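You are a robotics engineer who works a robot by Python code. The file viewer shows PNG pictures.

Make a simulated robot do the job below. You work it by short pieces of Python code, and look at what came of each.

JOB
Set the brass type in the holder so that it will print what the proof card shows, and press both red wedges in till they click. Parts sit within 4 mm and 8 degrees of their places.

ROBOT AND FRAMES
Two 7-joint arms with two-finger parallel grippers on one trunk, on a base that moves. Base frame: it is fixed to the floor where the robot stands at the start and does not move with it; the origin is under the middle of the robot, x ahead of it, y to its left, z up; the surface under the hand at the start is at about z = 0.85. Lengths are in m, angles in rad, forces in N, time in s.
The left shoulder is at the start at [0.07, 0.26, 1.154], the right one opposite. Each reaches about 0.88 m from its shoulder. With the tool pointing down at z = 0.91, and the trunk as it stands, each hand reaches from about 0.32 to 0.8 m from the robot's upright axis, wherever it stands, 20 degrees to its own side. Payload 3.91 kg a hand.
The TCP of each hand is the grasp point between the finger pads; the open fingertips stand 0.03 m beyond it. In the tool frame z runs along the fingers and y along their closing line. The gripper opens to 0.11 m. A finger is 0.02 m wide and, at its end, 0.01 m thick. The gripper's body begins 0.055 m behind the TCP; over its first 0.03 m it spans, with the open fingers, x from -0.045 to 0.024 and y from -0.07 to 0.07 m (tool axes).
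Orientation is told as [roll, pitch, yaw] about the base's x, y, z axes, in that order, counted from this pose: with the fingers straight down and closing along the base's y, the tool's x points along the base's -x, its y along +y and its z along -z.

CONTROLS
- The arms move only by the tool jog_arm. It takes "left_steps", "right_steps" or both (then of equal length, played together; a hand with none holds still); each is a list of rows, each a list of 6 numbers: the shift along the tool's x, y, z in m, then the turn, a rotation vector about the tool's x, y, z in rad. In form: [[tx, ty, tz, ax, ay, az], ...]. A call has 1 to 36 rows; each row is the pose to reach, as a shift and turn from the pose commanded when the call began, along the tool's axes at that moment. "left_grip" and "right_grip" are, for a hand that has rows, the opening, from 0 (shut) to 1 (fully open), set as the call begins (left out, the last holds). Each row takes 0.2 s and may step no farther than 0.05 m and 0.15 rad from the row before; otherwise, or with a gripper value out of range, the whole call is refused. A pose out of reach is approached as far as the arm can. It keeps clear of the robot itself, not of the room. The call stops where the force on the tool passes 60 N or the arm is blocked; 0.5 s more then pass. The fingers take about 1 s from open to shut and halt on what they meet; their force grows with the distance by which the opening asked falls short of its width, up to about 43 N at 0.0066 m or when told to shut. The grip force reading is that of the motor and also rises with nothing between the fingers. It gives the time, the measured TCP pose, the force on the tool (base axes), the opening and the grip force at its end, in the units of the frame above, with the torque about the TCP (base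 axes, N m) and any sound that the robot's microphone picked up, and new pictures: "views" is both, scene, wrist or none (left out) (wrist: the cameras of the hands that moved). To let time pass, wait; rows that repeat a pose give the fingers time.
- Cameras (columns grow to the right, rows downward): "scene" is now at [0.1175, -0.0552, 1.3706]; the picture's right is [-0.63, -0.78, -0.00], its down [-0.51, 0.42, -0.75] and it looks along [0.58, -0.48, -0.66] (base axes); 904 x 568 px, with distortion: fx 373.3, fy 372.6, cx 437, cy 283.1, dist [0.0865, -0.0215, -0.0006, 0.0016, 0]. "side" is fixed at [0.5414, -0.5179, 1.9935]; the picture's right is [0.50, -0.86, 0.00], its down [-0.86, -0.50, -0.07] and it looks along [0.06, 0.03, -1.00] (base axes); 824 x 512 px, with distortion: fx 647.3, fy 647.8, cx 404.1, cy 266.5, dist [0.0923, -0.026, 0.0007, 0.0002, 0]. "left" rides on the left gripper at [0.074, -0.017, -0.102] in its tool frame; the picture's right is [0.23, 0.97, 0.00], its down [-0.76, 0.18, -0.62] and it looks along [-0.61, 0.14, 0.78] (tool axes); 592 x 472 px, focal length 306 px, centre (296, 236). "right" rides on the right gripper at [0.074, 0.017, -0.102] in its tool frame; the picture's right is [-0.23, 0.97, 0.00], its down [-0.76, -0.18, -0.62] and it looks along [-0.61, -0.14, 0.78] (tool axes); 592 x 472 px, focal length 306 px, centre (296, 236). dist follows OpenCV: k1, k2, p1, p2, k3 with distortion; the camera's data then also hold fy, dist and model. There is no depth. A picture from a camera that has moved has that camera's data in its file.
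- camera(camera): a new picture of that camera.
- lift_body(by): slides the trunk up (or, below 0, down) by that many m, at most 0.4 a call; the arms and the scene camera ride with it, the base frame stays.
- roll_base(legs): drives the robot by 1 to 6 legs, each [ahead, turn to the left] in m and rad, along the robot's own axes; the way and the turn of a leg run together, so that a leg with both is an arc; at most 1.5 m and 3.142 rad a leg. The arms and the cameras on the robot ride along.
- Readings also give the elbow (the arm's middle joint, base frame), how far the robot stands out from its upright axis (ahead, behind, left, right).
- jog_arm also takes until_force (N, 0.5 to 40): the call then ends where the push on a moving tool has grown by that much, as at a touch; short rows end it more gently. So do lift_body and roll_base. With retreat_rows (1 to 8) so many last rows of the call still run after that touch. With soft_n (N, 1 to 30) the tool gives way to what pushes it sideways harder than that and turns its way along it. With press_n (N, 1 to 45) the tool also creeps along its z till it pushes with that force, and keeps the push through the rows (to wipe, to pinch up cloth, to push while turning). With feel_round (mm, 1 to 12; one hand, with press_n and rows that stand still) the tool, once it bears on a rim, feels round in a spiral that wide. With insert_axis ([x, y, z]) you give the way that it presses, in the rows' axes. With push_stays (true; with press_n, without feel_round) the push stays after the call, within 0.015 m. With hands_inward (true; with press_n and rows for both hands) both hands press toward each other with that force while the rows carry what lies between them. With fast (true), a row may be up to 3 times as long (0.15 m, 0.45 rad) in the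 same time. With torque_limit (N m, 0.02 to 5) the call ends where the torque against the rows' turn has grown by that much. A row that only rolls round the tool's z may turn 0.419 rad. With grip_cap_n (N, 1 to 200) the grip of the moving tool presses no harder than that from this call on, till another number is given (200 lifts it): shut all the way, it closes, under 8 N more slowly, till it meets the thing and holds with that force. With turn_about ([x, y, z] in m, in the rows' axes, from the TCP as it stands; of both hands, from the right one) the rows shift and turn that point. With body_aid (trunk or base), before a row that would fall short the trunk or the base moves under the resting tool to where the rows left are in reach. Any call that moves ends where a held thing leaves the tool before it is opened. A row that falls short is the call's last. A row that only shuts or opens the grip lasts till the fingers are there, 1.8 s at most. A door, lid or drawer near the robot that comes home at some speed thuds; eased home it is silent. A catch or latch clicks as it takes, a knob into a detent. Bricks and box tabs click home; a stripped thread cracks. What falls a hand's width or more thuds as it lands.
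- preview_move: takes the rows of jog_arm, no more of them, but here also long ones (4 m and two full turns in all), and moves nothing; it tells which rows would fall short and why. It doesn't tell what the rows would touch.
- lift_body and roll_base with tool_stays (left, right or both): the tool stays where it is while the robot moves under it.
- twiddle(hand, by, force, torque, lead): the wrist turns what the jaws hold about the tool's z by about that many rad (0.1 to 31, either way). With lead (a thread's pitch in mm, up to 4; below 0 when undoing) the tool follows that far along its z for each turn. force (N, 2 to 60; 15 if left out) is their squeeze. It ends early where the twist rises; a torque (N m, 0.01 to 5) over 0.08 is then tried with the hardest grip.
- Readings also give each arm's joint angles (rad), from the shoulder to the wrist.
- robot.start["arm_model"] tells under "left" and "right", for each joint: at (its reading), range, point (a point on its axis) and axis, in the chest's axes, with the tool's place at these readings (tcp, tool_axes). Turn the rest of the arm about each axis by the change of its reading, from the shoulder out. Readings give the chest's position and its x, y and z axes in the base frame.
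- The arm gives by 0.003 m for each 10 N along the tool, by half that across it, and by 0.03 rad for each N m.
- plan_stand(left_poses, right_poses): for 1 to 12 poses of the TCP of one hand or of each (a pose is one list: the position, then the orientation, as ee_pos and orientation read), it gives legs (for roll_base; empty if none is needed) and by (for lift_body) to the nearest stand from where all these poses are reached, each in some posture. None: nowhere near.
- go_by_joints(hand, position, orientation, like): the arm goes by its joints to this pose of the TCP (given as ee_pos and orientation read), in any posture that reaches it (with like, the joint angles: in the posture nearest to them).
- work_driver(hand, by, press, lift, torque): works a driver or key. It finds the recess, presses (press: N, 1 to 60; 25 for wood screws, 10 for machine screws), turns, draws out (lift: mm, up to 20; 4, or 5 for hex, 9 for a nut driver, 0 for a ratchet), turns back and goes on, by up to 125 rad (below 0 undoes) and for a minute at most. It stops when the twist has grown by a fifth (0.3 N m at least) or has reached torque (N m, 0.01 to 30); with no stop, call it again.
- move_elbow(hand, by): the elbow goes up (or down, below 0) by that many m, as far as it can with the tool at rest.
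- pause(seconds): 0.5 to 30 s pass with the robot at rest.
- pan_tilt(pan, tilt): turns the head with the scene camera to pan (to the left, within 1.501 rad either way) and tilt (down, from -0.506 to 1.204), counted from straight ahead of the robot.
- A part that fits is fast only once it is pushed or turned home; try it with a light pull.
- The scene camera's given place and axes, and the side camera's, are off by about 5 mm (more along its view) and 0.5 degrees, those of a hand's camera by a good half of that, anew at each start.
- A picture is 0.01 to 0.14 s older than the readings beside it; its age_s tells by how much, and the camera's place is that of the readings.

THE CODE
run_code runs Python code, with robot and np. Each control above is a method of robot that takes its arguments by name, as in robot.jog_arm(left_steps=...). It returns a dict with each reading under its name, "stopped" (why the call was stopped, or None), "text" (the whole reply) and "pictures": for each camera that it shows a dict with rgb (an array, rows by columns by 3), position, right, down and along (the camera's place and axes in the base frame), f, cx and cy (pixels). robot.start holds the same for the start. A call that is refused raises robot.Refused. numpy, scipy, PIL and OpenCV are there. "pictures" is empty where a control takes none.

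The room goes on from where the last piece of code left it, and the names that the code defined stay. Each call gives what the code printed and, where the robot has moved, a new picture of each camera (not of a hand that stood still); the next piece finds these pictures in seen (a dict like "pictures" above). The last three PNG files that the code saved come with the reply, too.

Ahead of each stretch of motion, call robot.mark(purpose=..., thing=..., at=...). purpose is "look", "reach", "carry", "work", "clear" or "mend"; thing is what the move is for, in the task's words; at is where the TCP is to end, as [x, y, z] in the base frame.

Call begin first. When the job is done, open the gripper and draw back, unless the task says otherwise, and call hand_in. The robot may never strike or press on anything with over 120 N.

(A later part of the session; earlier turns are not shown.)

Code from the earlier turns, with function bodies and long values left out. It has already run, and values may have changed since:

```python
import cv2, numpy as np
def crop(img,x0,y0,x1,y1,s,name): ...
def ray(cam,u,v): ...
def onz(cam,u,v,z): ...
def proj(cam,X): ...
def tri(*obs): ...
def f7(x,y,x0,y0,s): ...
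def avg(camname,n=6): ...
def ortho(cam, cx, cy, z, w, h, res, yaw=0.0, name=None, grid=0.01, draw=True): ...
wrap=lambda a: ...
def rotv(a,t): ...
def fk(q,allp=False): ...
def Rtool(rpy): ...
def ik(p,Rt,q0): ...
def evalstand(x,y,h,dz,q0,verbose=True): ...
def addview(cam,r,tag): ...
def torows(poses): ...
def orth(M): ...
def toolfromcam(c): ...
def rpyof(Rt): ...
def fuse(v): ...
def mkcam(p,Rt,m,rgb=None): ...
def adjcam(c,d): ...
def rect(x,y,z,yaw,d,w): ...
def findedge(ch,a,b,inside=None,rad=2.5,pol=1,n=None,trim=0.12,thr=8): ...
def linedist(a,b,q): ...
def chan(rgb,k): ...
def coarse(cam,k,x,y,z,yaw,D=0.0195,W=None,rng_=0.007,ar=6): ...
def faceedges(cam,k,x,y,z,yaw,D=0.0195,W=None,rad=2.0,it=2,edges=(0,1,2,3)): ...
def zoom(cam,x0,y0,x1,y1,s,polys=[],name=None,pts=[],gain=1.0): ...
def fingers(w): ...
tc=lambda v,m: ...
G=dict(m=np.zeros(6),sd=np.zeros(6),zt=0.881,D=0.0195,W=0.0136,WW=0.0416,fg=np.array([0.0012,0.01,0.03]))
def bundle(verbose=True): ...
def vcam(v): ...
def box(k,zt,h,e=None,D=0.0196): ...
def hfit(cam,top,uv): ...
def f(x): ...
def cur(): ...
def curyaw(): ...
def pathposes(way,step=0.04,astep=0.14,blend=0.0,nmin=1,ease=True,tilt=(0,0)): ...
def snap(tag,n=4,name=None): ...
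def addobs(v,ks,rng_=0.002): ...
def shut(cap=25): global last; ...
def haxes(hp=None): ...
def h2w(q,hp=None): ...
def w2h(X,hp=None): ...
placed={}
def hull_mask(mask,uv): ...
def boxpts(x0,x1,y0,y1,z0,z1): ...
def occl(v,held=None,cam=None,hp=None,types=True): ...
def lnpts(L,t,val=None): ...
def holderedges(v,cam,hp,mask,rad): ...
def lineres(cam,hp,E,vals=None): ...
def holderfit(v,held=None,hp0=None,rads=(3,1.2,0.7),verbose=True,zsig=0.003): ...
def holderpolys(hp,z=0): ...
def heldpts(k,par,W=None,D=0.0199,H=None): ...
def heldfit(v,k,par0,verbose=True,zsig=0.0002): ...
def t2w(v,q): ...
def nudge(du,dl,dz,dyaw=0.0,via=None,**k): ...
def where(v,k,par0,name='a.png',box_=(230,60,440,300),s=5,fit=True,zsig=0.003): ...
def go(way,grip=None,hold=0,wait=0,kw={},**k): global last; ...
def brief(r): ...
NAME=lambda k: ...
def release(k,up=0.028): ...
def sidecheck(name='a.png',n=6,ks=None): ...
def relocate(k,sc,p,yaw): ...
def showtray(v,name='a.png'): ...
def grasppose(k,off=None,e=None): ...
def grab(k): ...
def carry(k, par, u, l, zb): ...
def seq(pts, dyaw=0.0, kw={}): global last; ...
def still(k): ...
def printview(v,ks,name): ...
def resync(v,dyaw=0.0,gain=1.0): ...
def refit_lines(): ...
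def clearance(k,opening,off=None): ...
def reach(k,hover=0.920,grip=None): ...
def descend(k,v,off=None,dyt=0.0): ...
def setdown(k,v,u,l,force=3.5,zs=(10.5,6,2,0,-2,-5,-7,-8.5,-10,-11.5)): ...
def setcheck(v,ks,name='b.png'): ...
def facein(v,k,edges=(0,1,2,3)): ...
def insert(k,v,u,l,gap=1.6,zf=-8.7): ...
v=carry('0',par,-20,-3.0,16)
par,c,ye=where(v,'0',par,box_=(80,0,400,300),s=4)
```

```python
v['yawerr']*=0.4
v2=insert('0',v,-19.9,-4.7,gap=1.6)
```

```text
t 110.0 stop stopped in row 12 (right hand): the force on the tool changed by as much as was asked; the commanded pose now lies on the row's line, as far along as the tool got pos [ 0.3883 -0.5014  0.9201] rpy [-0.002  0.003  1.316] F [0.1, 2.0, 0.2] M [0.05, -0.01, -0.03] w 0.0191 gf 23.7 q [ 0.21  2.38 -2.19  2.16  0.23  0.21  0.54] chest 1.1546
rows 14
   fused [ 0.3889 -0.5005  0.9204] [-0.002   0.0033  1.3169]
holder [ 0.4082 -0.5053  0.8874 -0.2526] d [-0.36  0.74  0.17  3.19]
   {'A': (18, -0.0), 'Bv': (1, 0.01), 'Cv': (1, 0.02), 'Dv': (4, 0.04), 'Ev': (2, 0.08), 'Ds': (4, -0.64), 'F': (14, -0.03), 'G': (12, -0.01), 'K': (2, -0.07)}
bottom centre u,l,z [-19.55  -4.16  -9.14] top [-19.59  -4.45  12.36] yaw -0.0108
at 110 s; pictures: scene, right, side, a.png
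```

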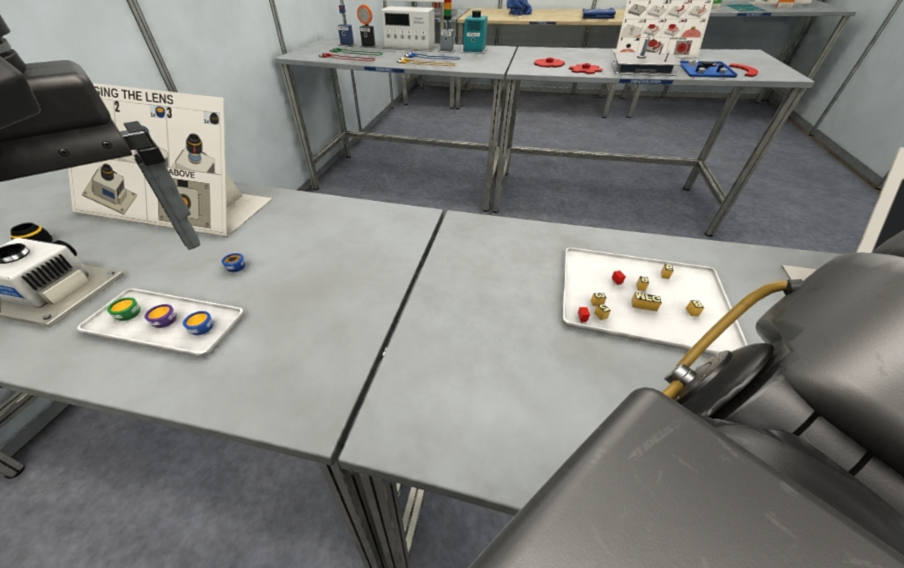

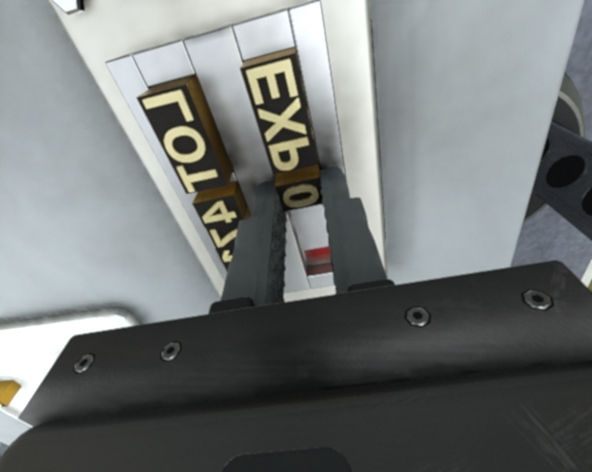

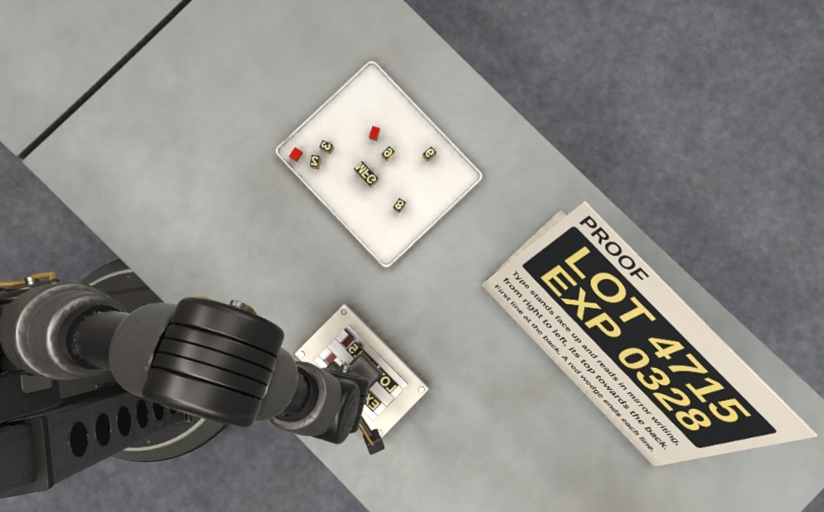

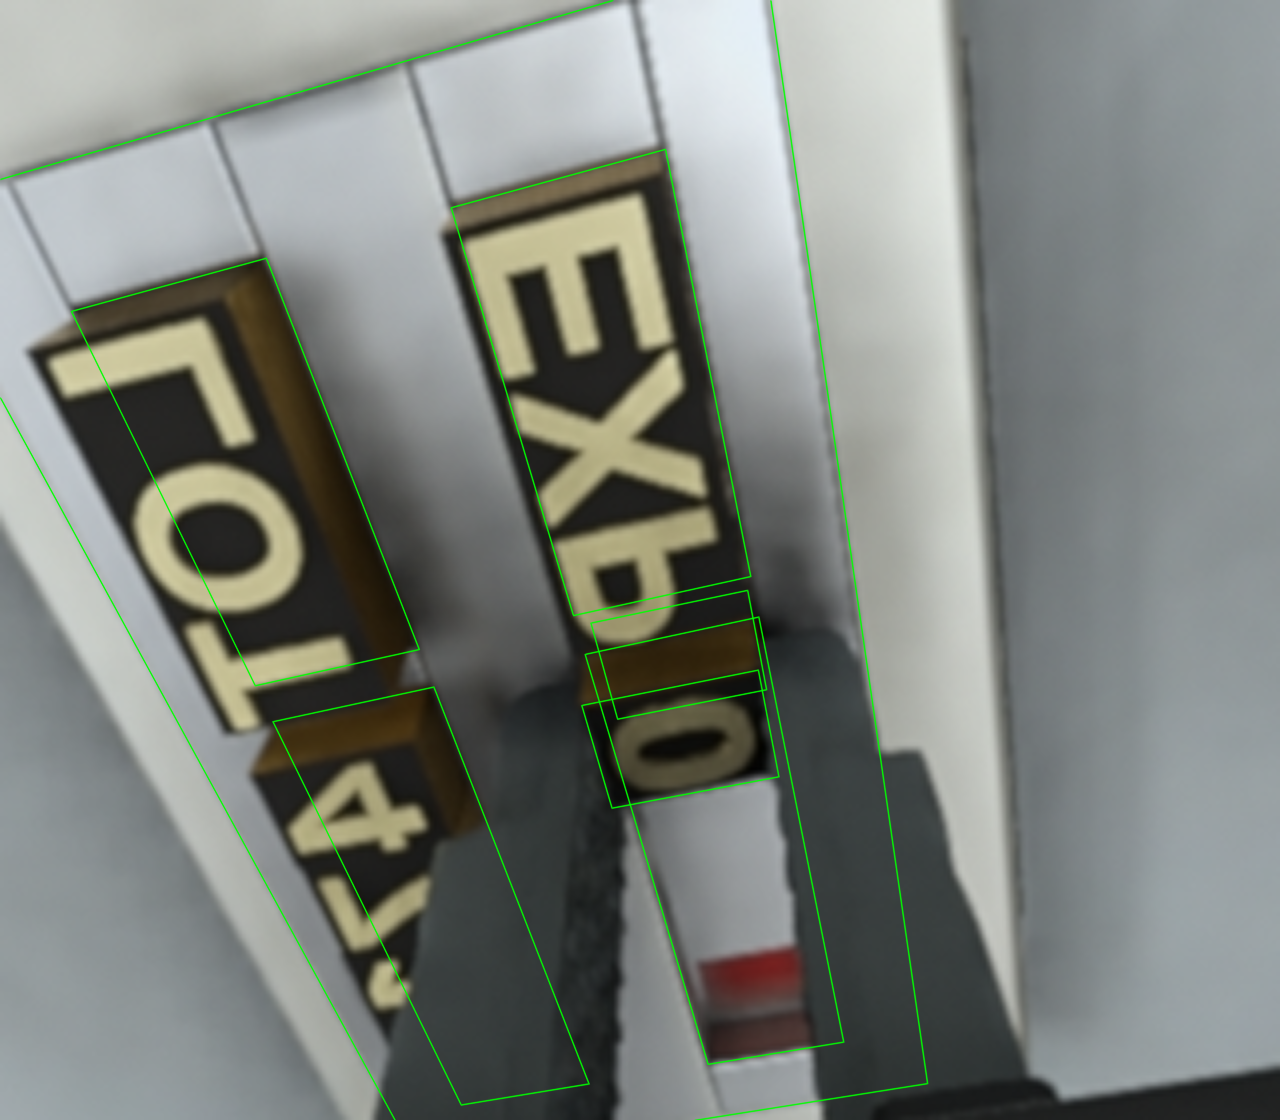

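```python
release('0');placed['0']=(-20,-4.7)
v=snap('0left',3);setcheck(v,placed);facein(v,'0');facein(v,'EXP');facein(v,'LOT');resync(v,0,0.6)
still('3');print(clearance('3',0.026))
v=reach('3',0.916);addobs(v,['3']);showtray(v)
```

```text
t 111.8 stop None pos [ 0.3892 -0.5009  0.9496] rpy [-0.001  0.004  1.322] F [-0.1, 0.6, -1.1] M [-0.01, 0.01, 0.0] w 0.0267 gf 0.1 q [ 0.17  2.45 -2.17  2.17  0.23  0.28  0.53] chest 1.1545
   rows 5 cmd [ 0.3893 -0.5021  0.947 ] 1.32
   fused [ 0.3898 -0.5002  0.9493] [-0.0008  0.0048  1.3232]
  set 0 u,l [-20.37  -4.5 ] yaw 0.1 D,W [20.9 13.8] left edge 2.42 [16, 27, 16, 25]
  set EXP u,l [-20.56 -38.56] yaw 0.2 D,W [20.5 41.8] left edge -17.67 [30, 30, 30, 14]
  set LOT u,l [ 20.5 -37.9] yaw -0.2 D,W [19.7 42.2] left edge -16.79 [30, 28, 20, 24]
3 [ 0.7142 -0.2557  1.6167  0.0208  0.0155] d [-0.2 -0.1 -0. ] [5, 7, 5, 7] 0.18
{'2': (5.7, array([-15.7,  -1.8]))}
t 115.5 stop None pos [ 0.7076 -0.2562  0.9156] rpy [ 0.006  0.003 -3.096] F [0.2, 0.0, -0.4] M [0.01, 0.01, 0.0] w 0.0267 gf 0.1 q [-0.36  2.32 -0.61  1.96 -0.39  0.32 -0.43] chest 1.1524
   rows 16 cmd [ 0.7094 -0.2558  0.916 ] 3.188
   fused [ 0.7085 -0.2561  0.9155] [ 0.0067  0.0032 -3.0946]
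   3hover 3 72 [ 0.7136 -0.2555  1.6106  0.0196  0.0139] d [-0.88  0.07 -0.36] [16, 26, 16, 22] 0.2
at 115 s; pictures: scene, right, side, b.png, a.png
```

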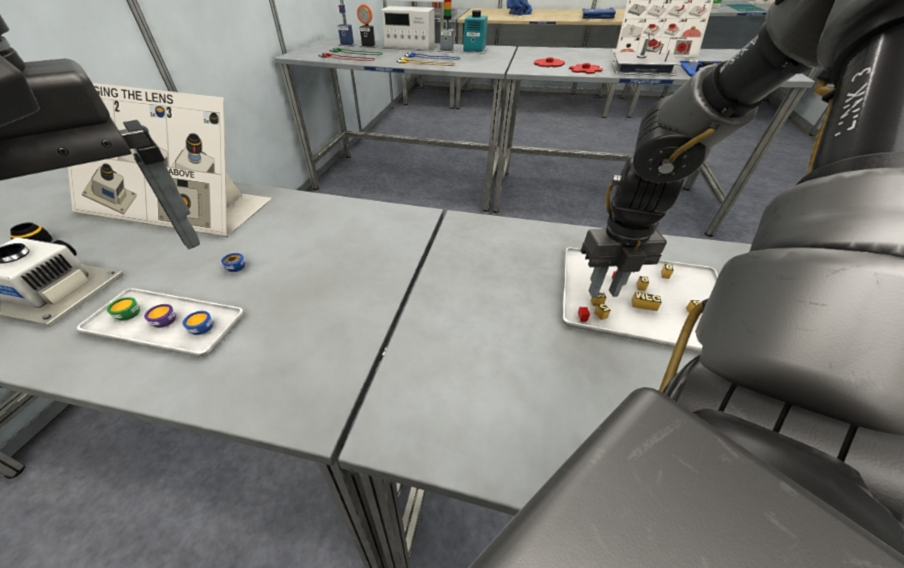

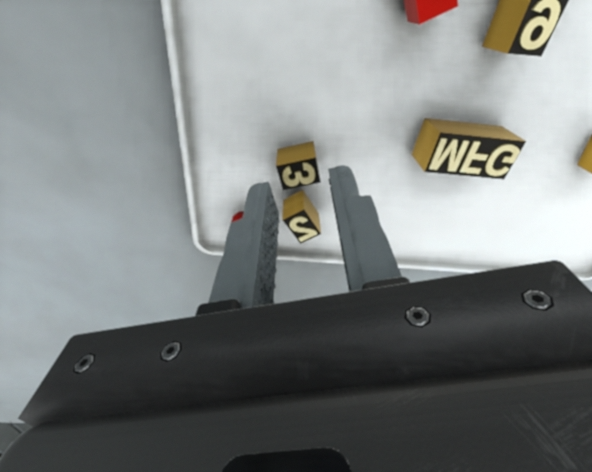

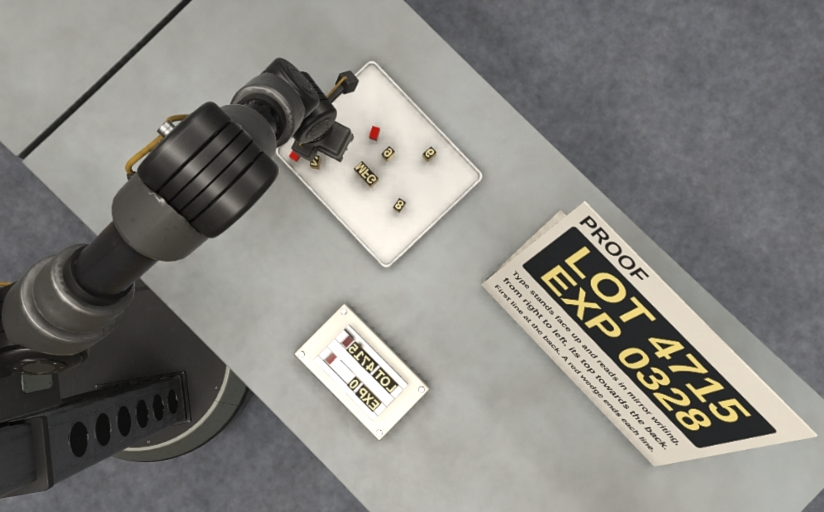

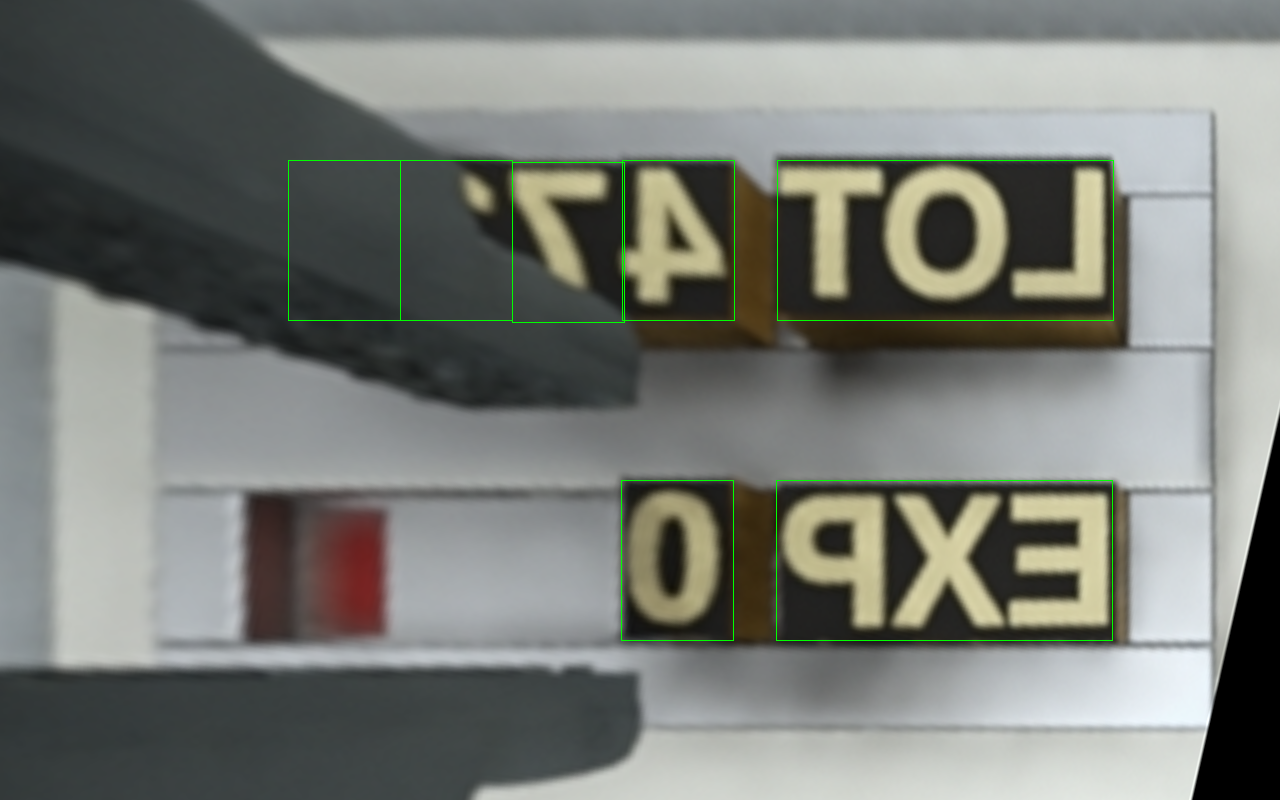

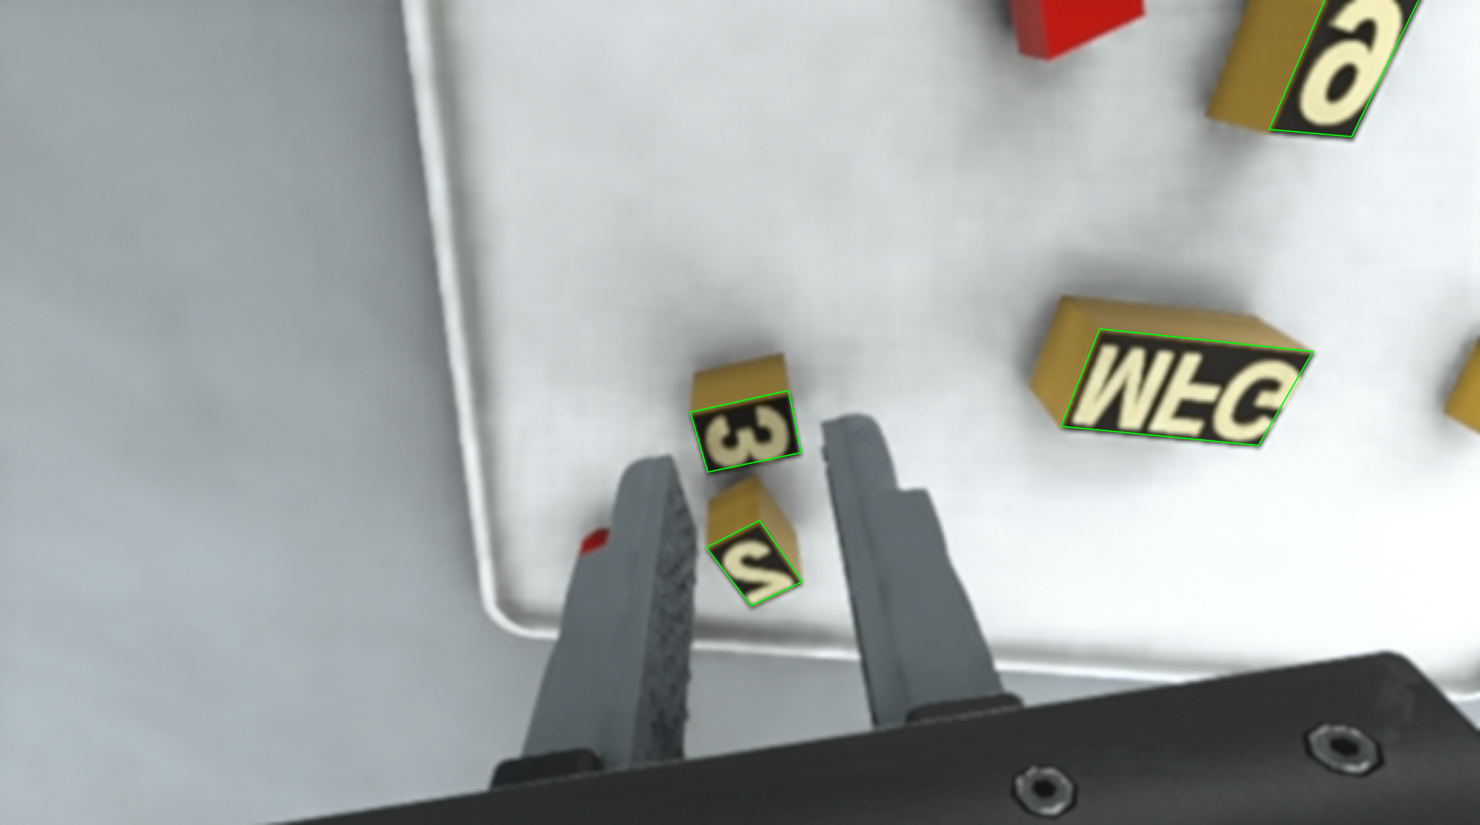

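```python
addobs(v,['2','MFG']);bundle(False);print(G['m'].round(4),round(G['zt'],4),v['dv'].round(4))
descend('3',v,off=0.0053);par=grab('3')
v=carry('3',par,-20,11.0,16)
par,c,ye=where(v,'3',par,box_=(80,0,400,300),s=4,zsig=0.001);facein(v,'0');facein(v,'4',(0,1,2))
```

```text
3hover 2 45 [ 0.6807 -0.2517  3.5     0.0199  0.0136] d [-1.14  0.04 -0.14] [14, 19, 15, 20] 0.17
   3hover MFG 53 [ 0.707  -0.3407  2.8547  0.0197  0.0423] d [-0.68 -0.54  0.05] [30, 27, 30, 28] 0.27
[ 0.001  -0.0037  0.0025 -0.004   0.0025 -0.0017] 0.8759 [ 0.0003  0.     -0.0008 -0.0002 -0.0002 -0.0008]
correction [  0.2   0.3 -19.2] -0.008
t 116.2 stop None pos [ 0.7084 -0.2573  0.8966] rpy [ 0.006  0.003 -3.098] F [-0.1, -0.5, -0.1] M [0.03, 0.02, 0.0] w 0.0267 gf 0.0 q [-0.4   2.28 -0.59  1.95 -0.39  0.29 -0.44] chest 1.1524
   rows 2 cmd [ 0.7091 -0.2558  0.8954] 3.18
t 117.2 stop None pos [ 0.7078 -0.2562  0.8953] rpy [ 0.006  0.003 -3.106] F [-0.8, -0.2, 1.1] M [-0.01, 0.05, 0.05] w 0.0193 gf 24.8 q [-0.4   2.28 -0.58  1.96 -0.39  0.28 -0.43] chest 1.1524
   EXTRA {'right_mean force': [0.23, 0.03, 0.09]}
   fused [ 0.7086 -0.2554  0.8956] [ 0.006   0.0034 -3.106 ]
held 3 [ 4.58 -0.12 19.55 -0.02 -0.68] [(30, 0.07), (22, 0.09), (0, 0), (26, 0.06), (14, -0.18), (13, 0.25)]
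t 121.3 stop None pos [ 0.3918 -0.4856  0.9442] rpy [-0.003  0.     1.324] F [0.3, -1.2, -0.7] M [-0.03, -0.01, 0.02] w 0.0191 gf 25.2 q [ 0.18  2.47 -2.13  2.22  0.18  0.24  0.54] chest 1.1525
   rows 17 cmd [ 0.3929 -0.4861  0.9443] 1.318
   fused [ 0.3924 -0.4861  0.9446] [-0.0036 -0.0009  1.3234]
held 3 [ 4.64 -0.17 19.59  0.68 -1.49] [(30, 0.19), (28, 0.35), (0, 0), (26, 0.16), (13, -0.03), (13, 0.03)]
holder [ 0.4085 -0.5059  0.8871 -0.2536] d [ 0.01  0.12 -0.12  2.26]
   {'A': (19, 0.01), 'Bv': (1, -0.0), 'Dv': (2, -0.04), 'F': (16, 0.0), 'K': (2, 0.0)}
bottom centre u,l,z [-20.23  11.12  16.36] top [-20.31  10.54  37.85] yaw -0.0056
  set 0 u,l [-20.47  -4.56] yaw 0.1 D,W [21.1 13.8] left edge 2.35 [18, 29, 18, 27]
  set 4 u,l [20.16 -4.59] yaw -0.1 D,W [19.8 13.8] left edge 2.31 [18, 25, 0, 0]
at 121 s; pictures: scene, right, side, a.png
```

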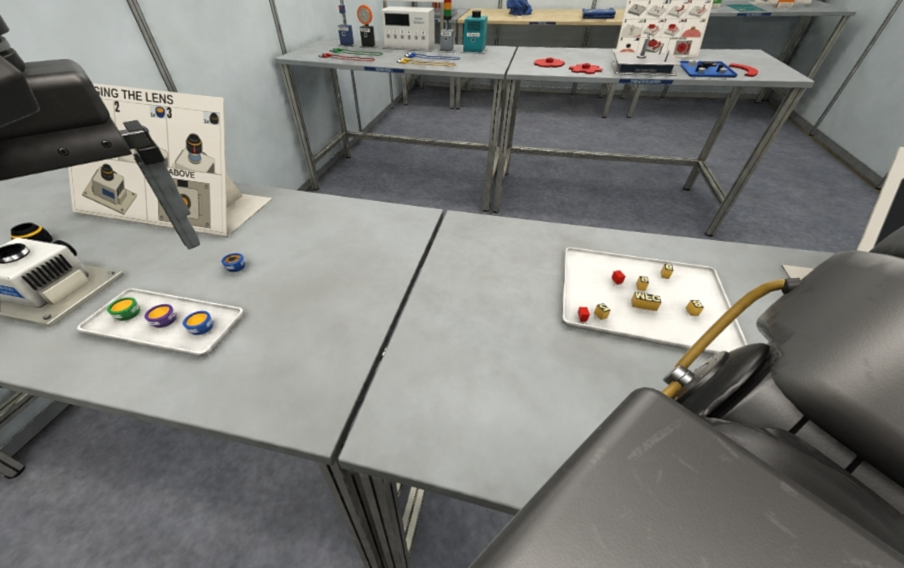

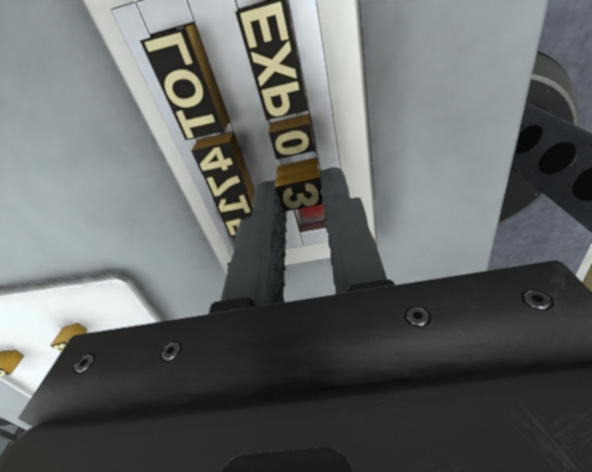

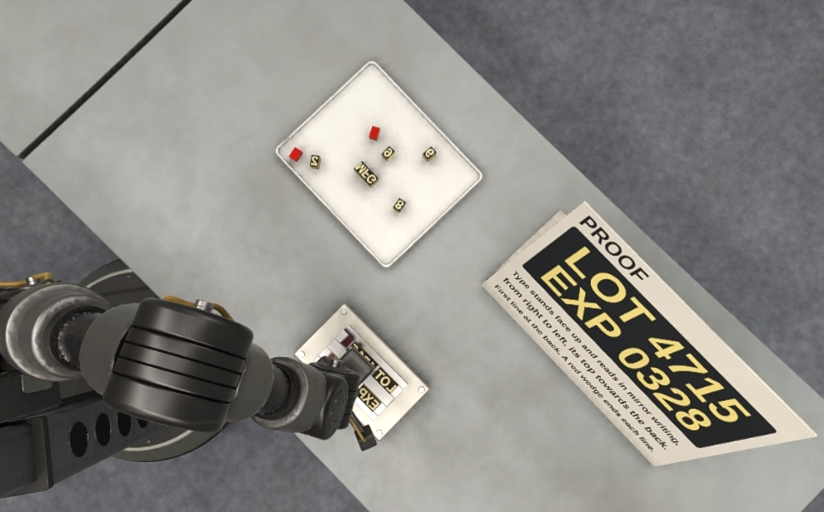

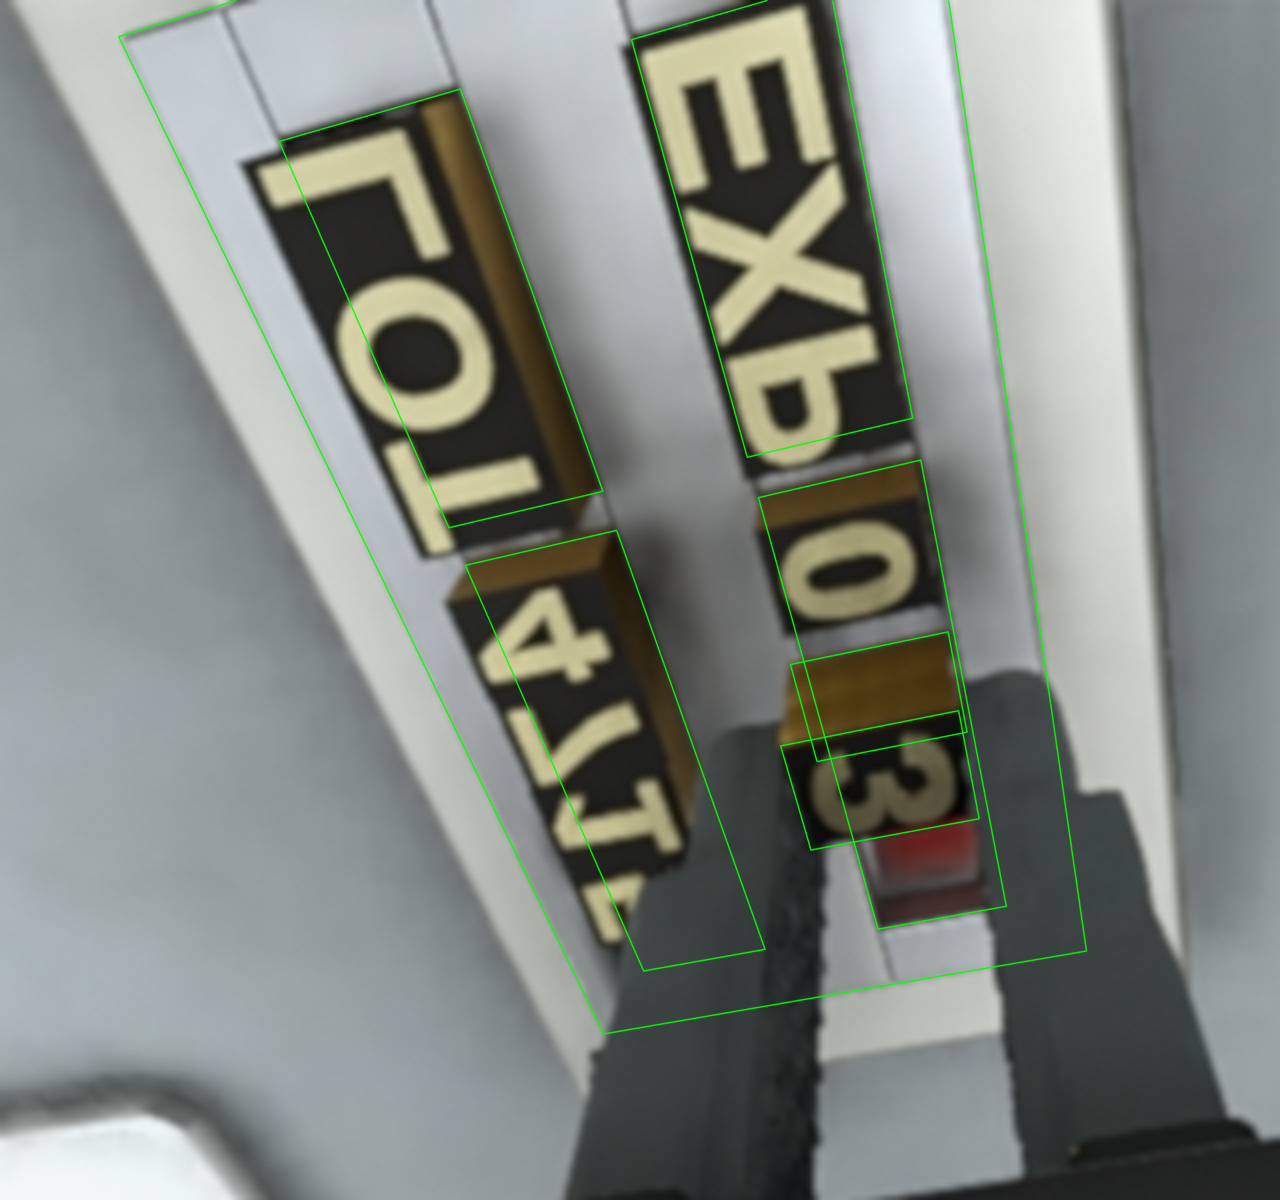

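```python
v['yawerr']*=0.4
v2=insert('3',v,-20.1,9.4,gap=1.8)
```

```text
t 124.4 stop stopped in row 13 (right hand): the force on the tool changed by as much as was asked; the commanded pose now lies on the row's line, as far along as the tool got pos [ 0.391  -0.4885  0.9197] rpy [-0.002  0.     1.316] F [0.5, 0.3, -0.5] M [0.06, -0.03, 0.0] w 0.0191 gf 24.7 q [ 0.22  2.4  -2.15  2.2   0.18  0.18  0.55] chest 1.1526
rows 14
   fused [ 0.3919 -0.4881  0.9194] [-0.0019 -0.0006  1.3166]
holder [ 0.4075 -0.5064  0.8868 -0.2524] d [-0.99 -0.33 -0.42  3.47]
   {'A': (22, -0.01), 'Bv': (2, 0.03), 'Cv': (1, 0.04), 'Dv': (2, 0.06), 'F': (13, -0.0), 'K': (2, -0.0)}
bottom centre u,l,z [-19.43   9.72  -8.48] top [-19.48   9.15  13.01] yaw -0.0136
at 124 s; pictures: scene, right, side, a.png
```

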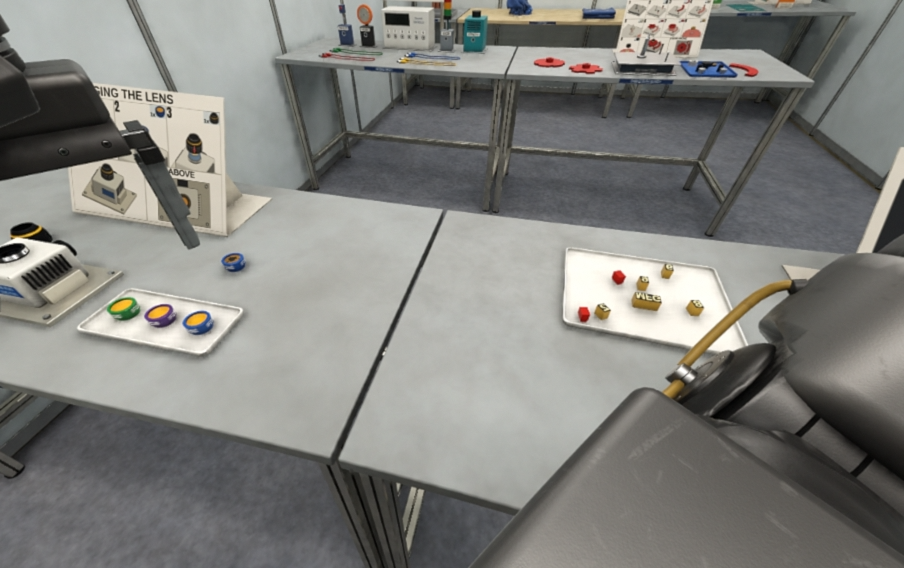

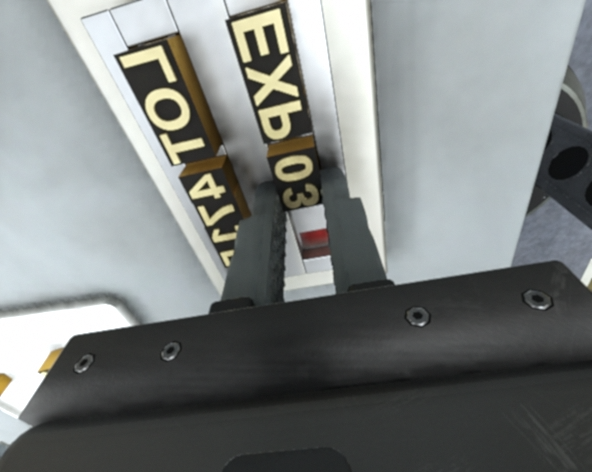

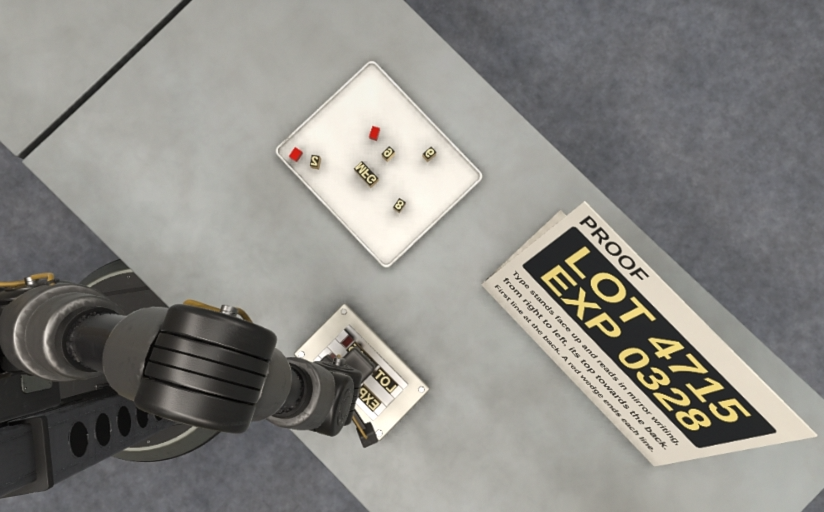

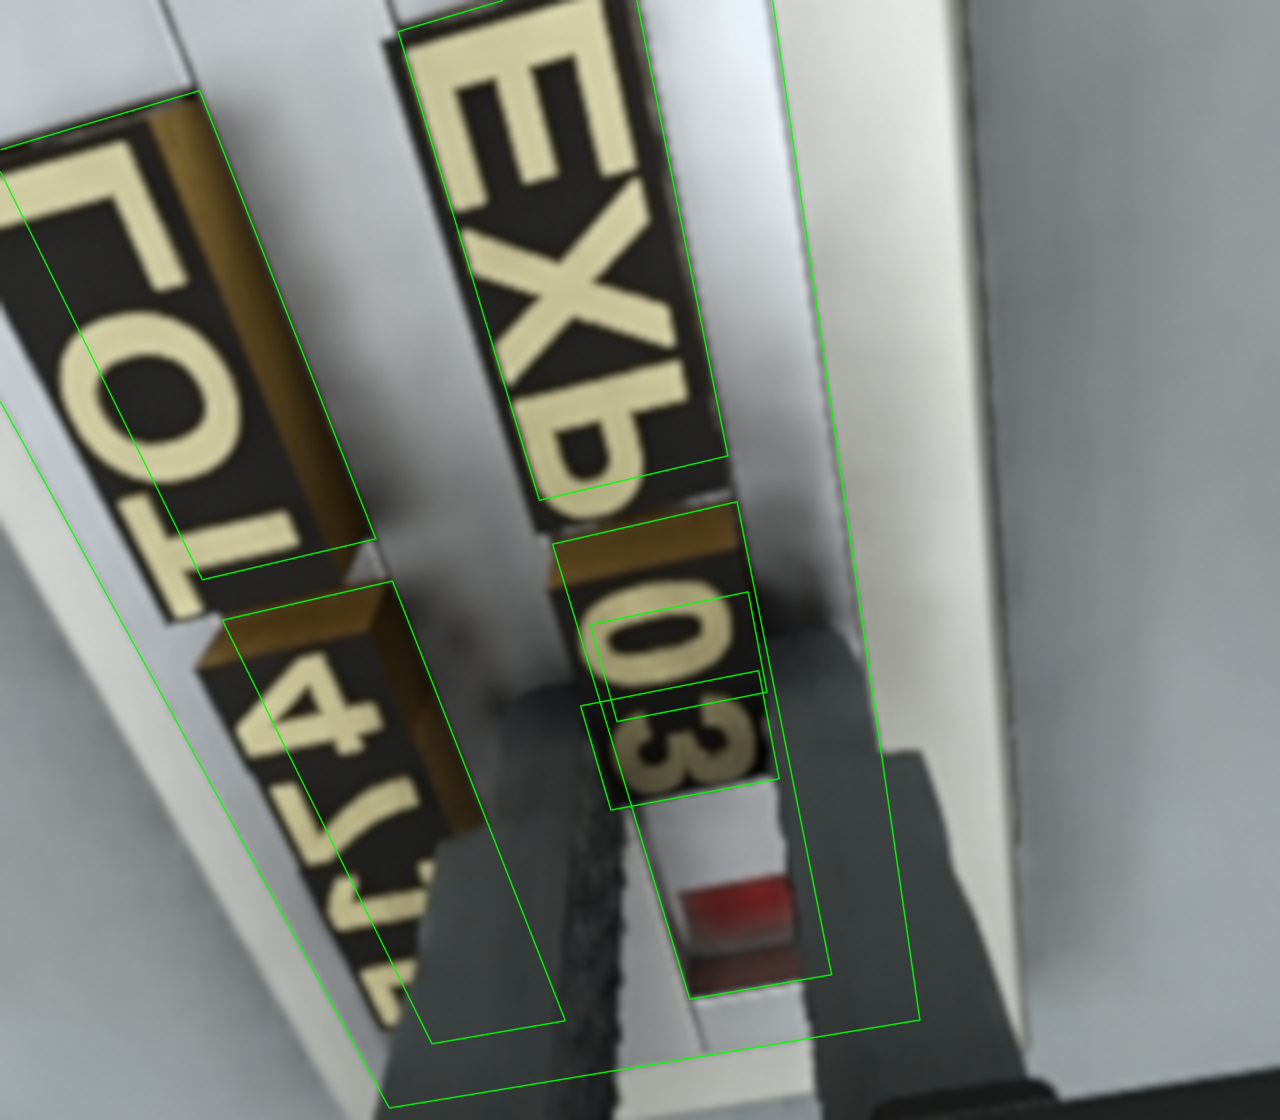

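```python
release('3');placed['3']=(-20,9.2)
v=snap('3left',3);setcheck(v,placed);facein(v,'3',(0,2,3));resync(v,0,0.6)
still('2');print(clearance('2',0.026))
v=reach('2',0.916);addobs(v,['2']);showtray(v)
```

```text
t 126.1 stop None pos [ 0.3912 -0.4888  0.9476] rpy [0.    0.    1.316] F [-0.6, 0.0, 0.1] M [0.01, 0.0, -0.02] w 0.0263 gf 0.0 q [ 0.15  2.46 -2.14  2.21  0.22  0.26  0.55] chest 1.152
   rows 5 cmd [ 0.3927 -0.4875  0.9474] 1.317
   fused [ 0.3921 -0.4879  0.9475] [-0.0001 -0.0007  1.3157]
  set 3 u,l [-20.34   9.52] yaw 0.3 D,W [21.2 13.8] left edge 16.43 [15, 0, 16, 25]
2 [ 0.6809 -0.2521  3.4933  0.0228  0.0146] d [-0.9 -0.4 -0.5] [3, 8, 5, 5] 0.29
{'w1': (10.2, array([-20.2, -13.2]))}
t 129.0 stop None pos [ 0.6801 -0.2471  0.9166] rpy [0.003 0.001 1.934] F [-0.1, 0.1, -0.7] M [0.02, 0.02, 0.02] w 0.0263 gf 0.2 q [-0.32  2.33 -0.63  2.07 -0.41  0.26  0.85] chest 1.1537
   rows 12 cmd [ 0.6801 -0.2471  0.916 ] 1.931
   fused [ 0.6807 -0.2465  0.9164] [0.0032 0.0013 1.9354]
   2hover 2 79 [ 0.6818 -0.2508  3.497   0.0195  0.0136] d [-0.03  0.9  -0.28] [16, 25, 16, 26] 0.17
at 129 s; pictures: scene, right, side, b.png, a.png
```

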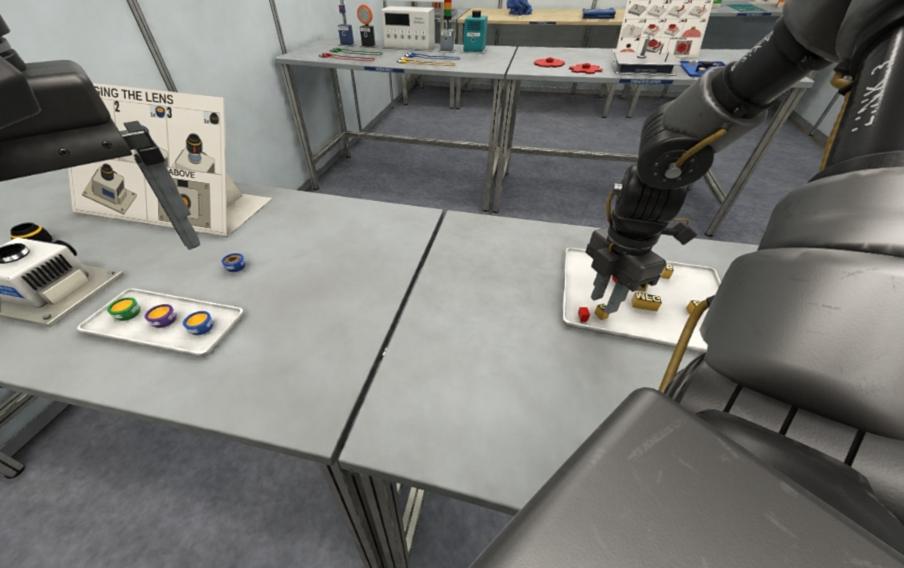

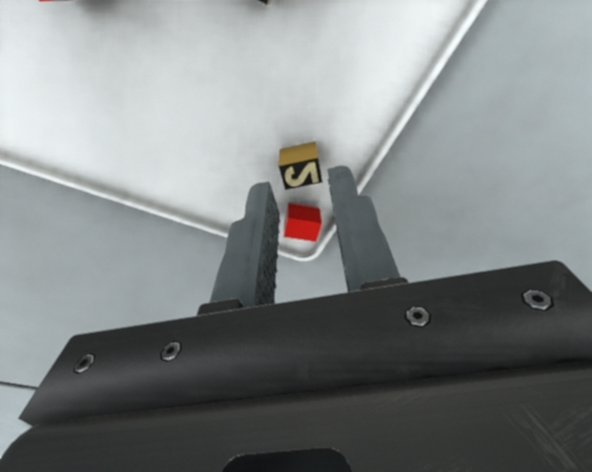

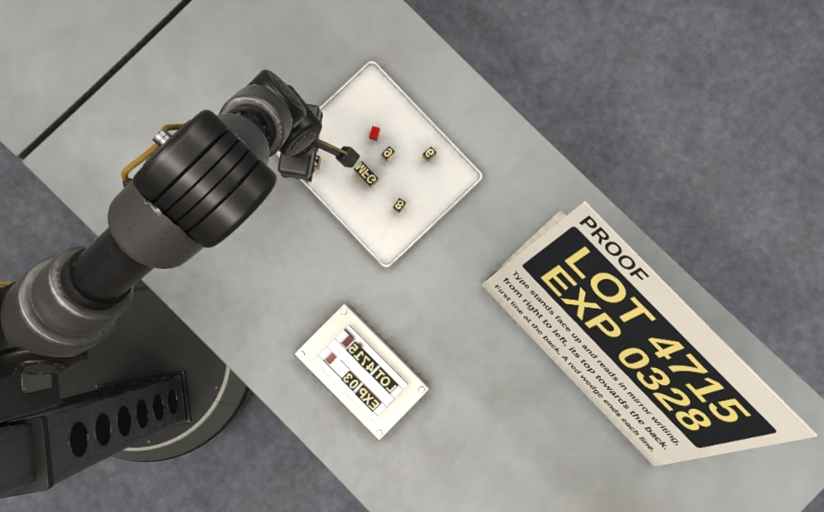

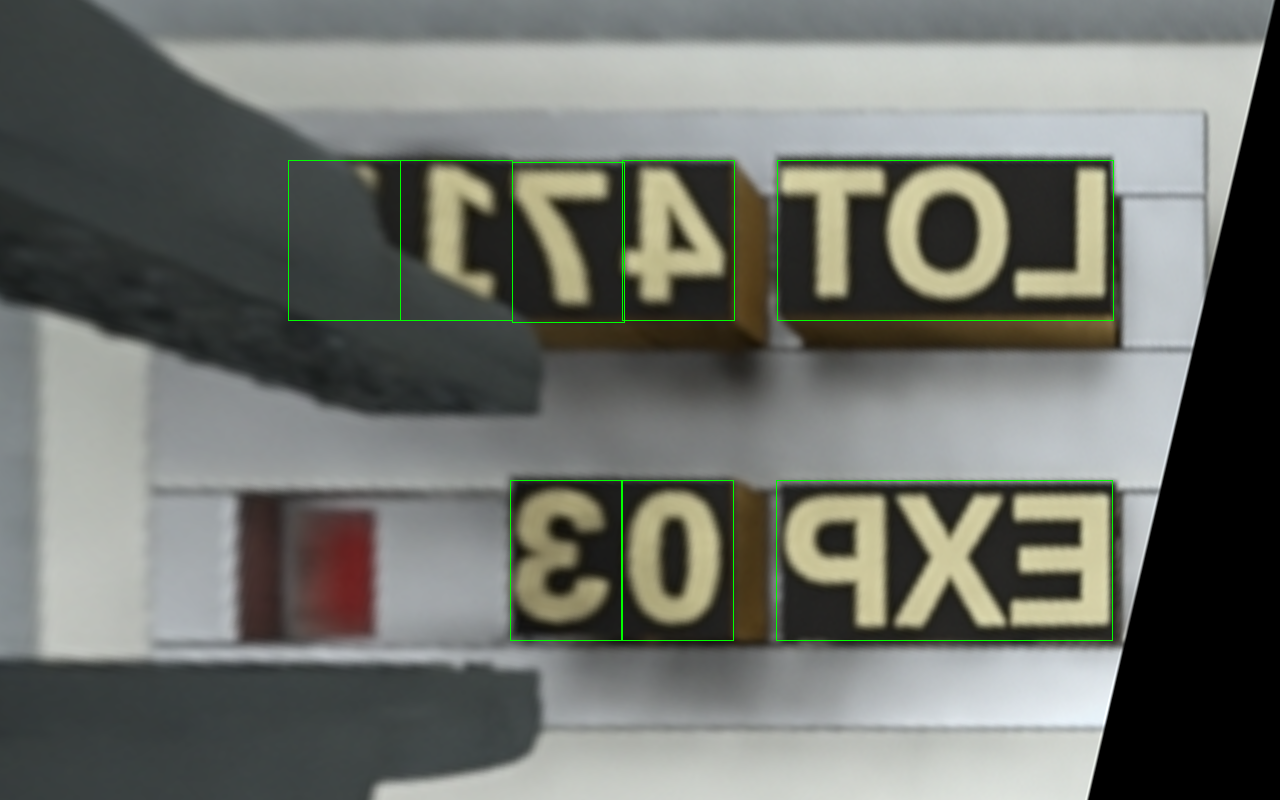

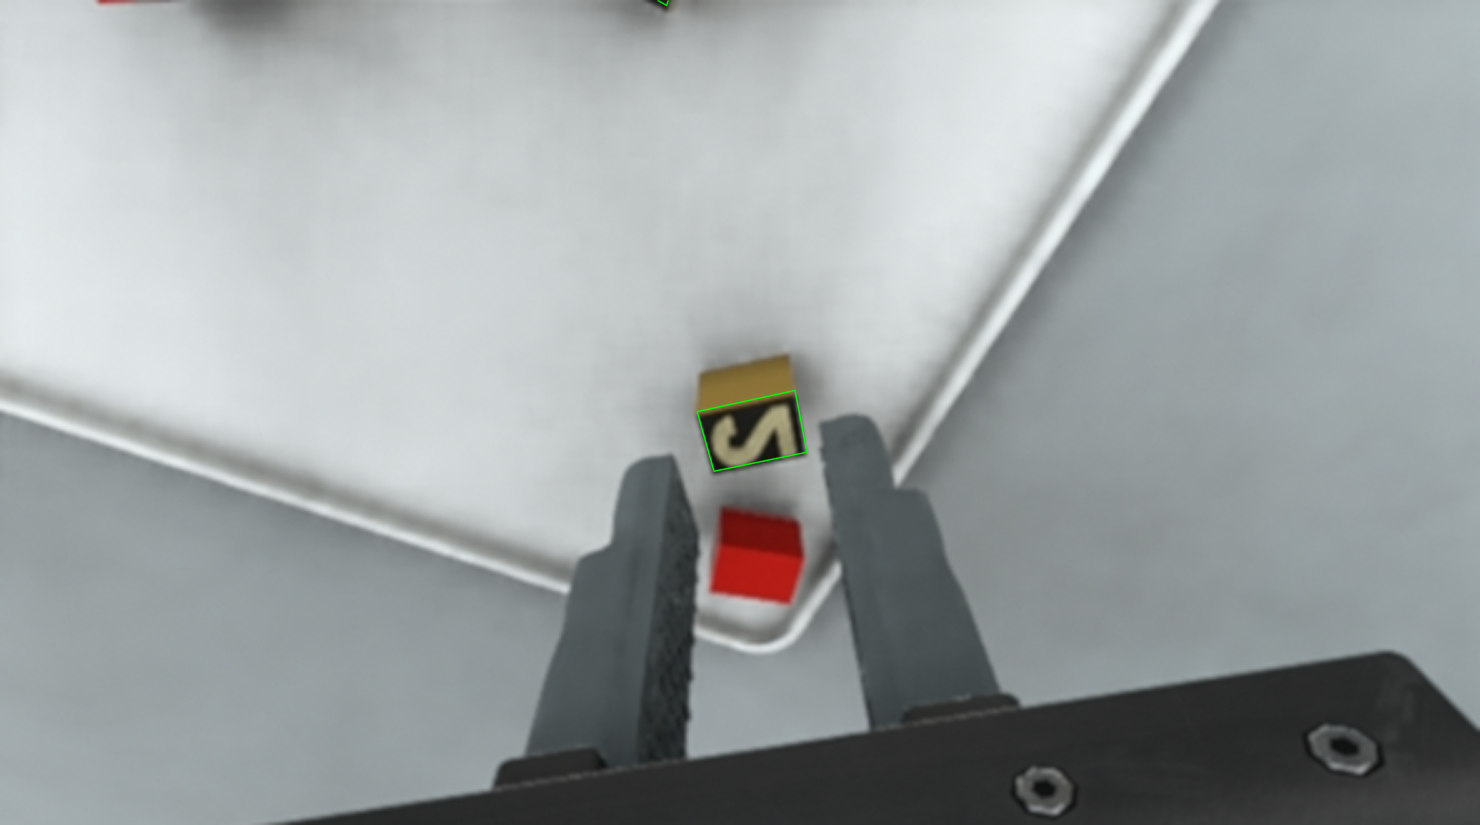

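```python
bundle(False);print(v['dv'].round(4))
descend('2',v,off=0.0053);par=grab('2')
v=carry('2',par,-20,25.0,16)
par,c,ye=where(v,'2',par,box_=(80,0,400,300),s=4,zsig=0.001);facein(v,'3',(0,2,3));facein(v,'4',(0,1,2))
```

```text
[ 0.     -0.0008  0.0001 -0.0001 -0.      0.    ]
correction [ -0.7   0.6 -20.9] -0.01
t 130.3 stop None pos [ 0.6783 -0.2468  0.8961] rpy [0.004 0.    1.925] F [-0.2, 0.3, 0.5] M [-0.02, -0.02, 0.01] w 0.0263 gf 0.0 q [-0.36  2.28 -0.61  2.06 -0.41  0.22  0.85] chest 1.1536
   rows 4 cmd [ 0.68   -0.2467  0.8955] 1.922
t 131.2 stop None pos [ 0.6782 -0.2468  0.8964] rpy [-0.004  0.003  1.926] F [-0.2, -0.3, -0.2] M [0.0, 0.02, 0.01] w 0.0191 gf 24.4 q [-0.35  2.28 -0.61  2.07 -0.4   0.21  0.85] chest 1.1536
   EXTRA {'right_mean force': [0.39, 0.16, 0.11]}
   fused [ 0.6793 -0.2463  0.8964] [-0.003   0.0031  1.9267]
held 2 [ 4.49 -0.19 19.94  0.39 -0.27] [(30, 0.15), (28, 0.23), (0, 0), (26, 0.09), (14, -0.37), (13, 0.62)]
t 134.7 stop None pos [ 0.396  -0.472   0.9454] rpy [0.005 0.002 1.32 ] F [-0.2, -0.9, -0.6] M [0.01, -0.04, -0.01] w 0.0188 gf 24.9 q [ 0.12  2.46 -2.1   2.26  0.22  0.22  0.56] chest 1.1533
   rows 13 cmd [ 0.3964 -0.4725  0.9447] 1.318
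   fused [ 0.3965 -0.472   0.9452] [0.0047 0.0014 1.3211]
held 2 [ 4.55 -0.23 19.91  0.6  -0.88] [(30, 0.11), (28, 0.3), (0, 0), (26, 0.09), (13, -0.19), (13, 0.23)]
holder [ 0.4084 -0.506   0.8876 -0.2546] d [-0.15  0.04  0.38  1.27]
   {'A': (22, 0.0), 'Dv': (2, -0.06), 'F': (16, 0.01)}
bottom centre u,l,z [-19.97  25.64  16.23] top [-19.86  25.34  37.73] yaw -0.0057
  set 3 u,l [-20.3   10.25] yaw 0.1 D,W [21.1 13.8] left edge 17.15 [18, 0, 18, 28]
  set 4 u,l [20.18 -3.85] yaw -0.1 D,W [19.8 13.8] left edge 3.05 [20, 27, 16, 0]
at 135 s; pictures: scene, right, side, a.png
```

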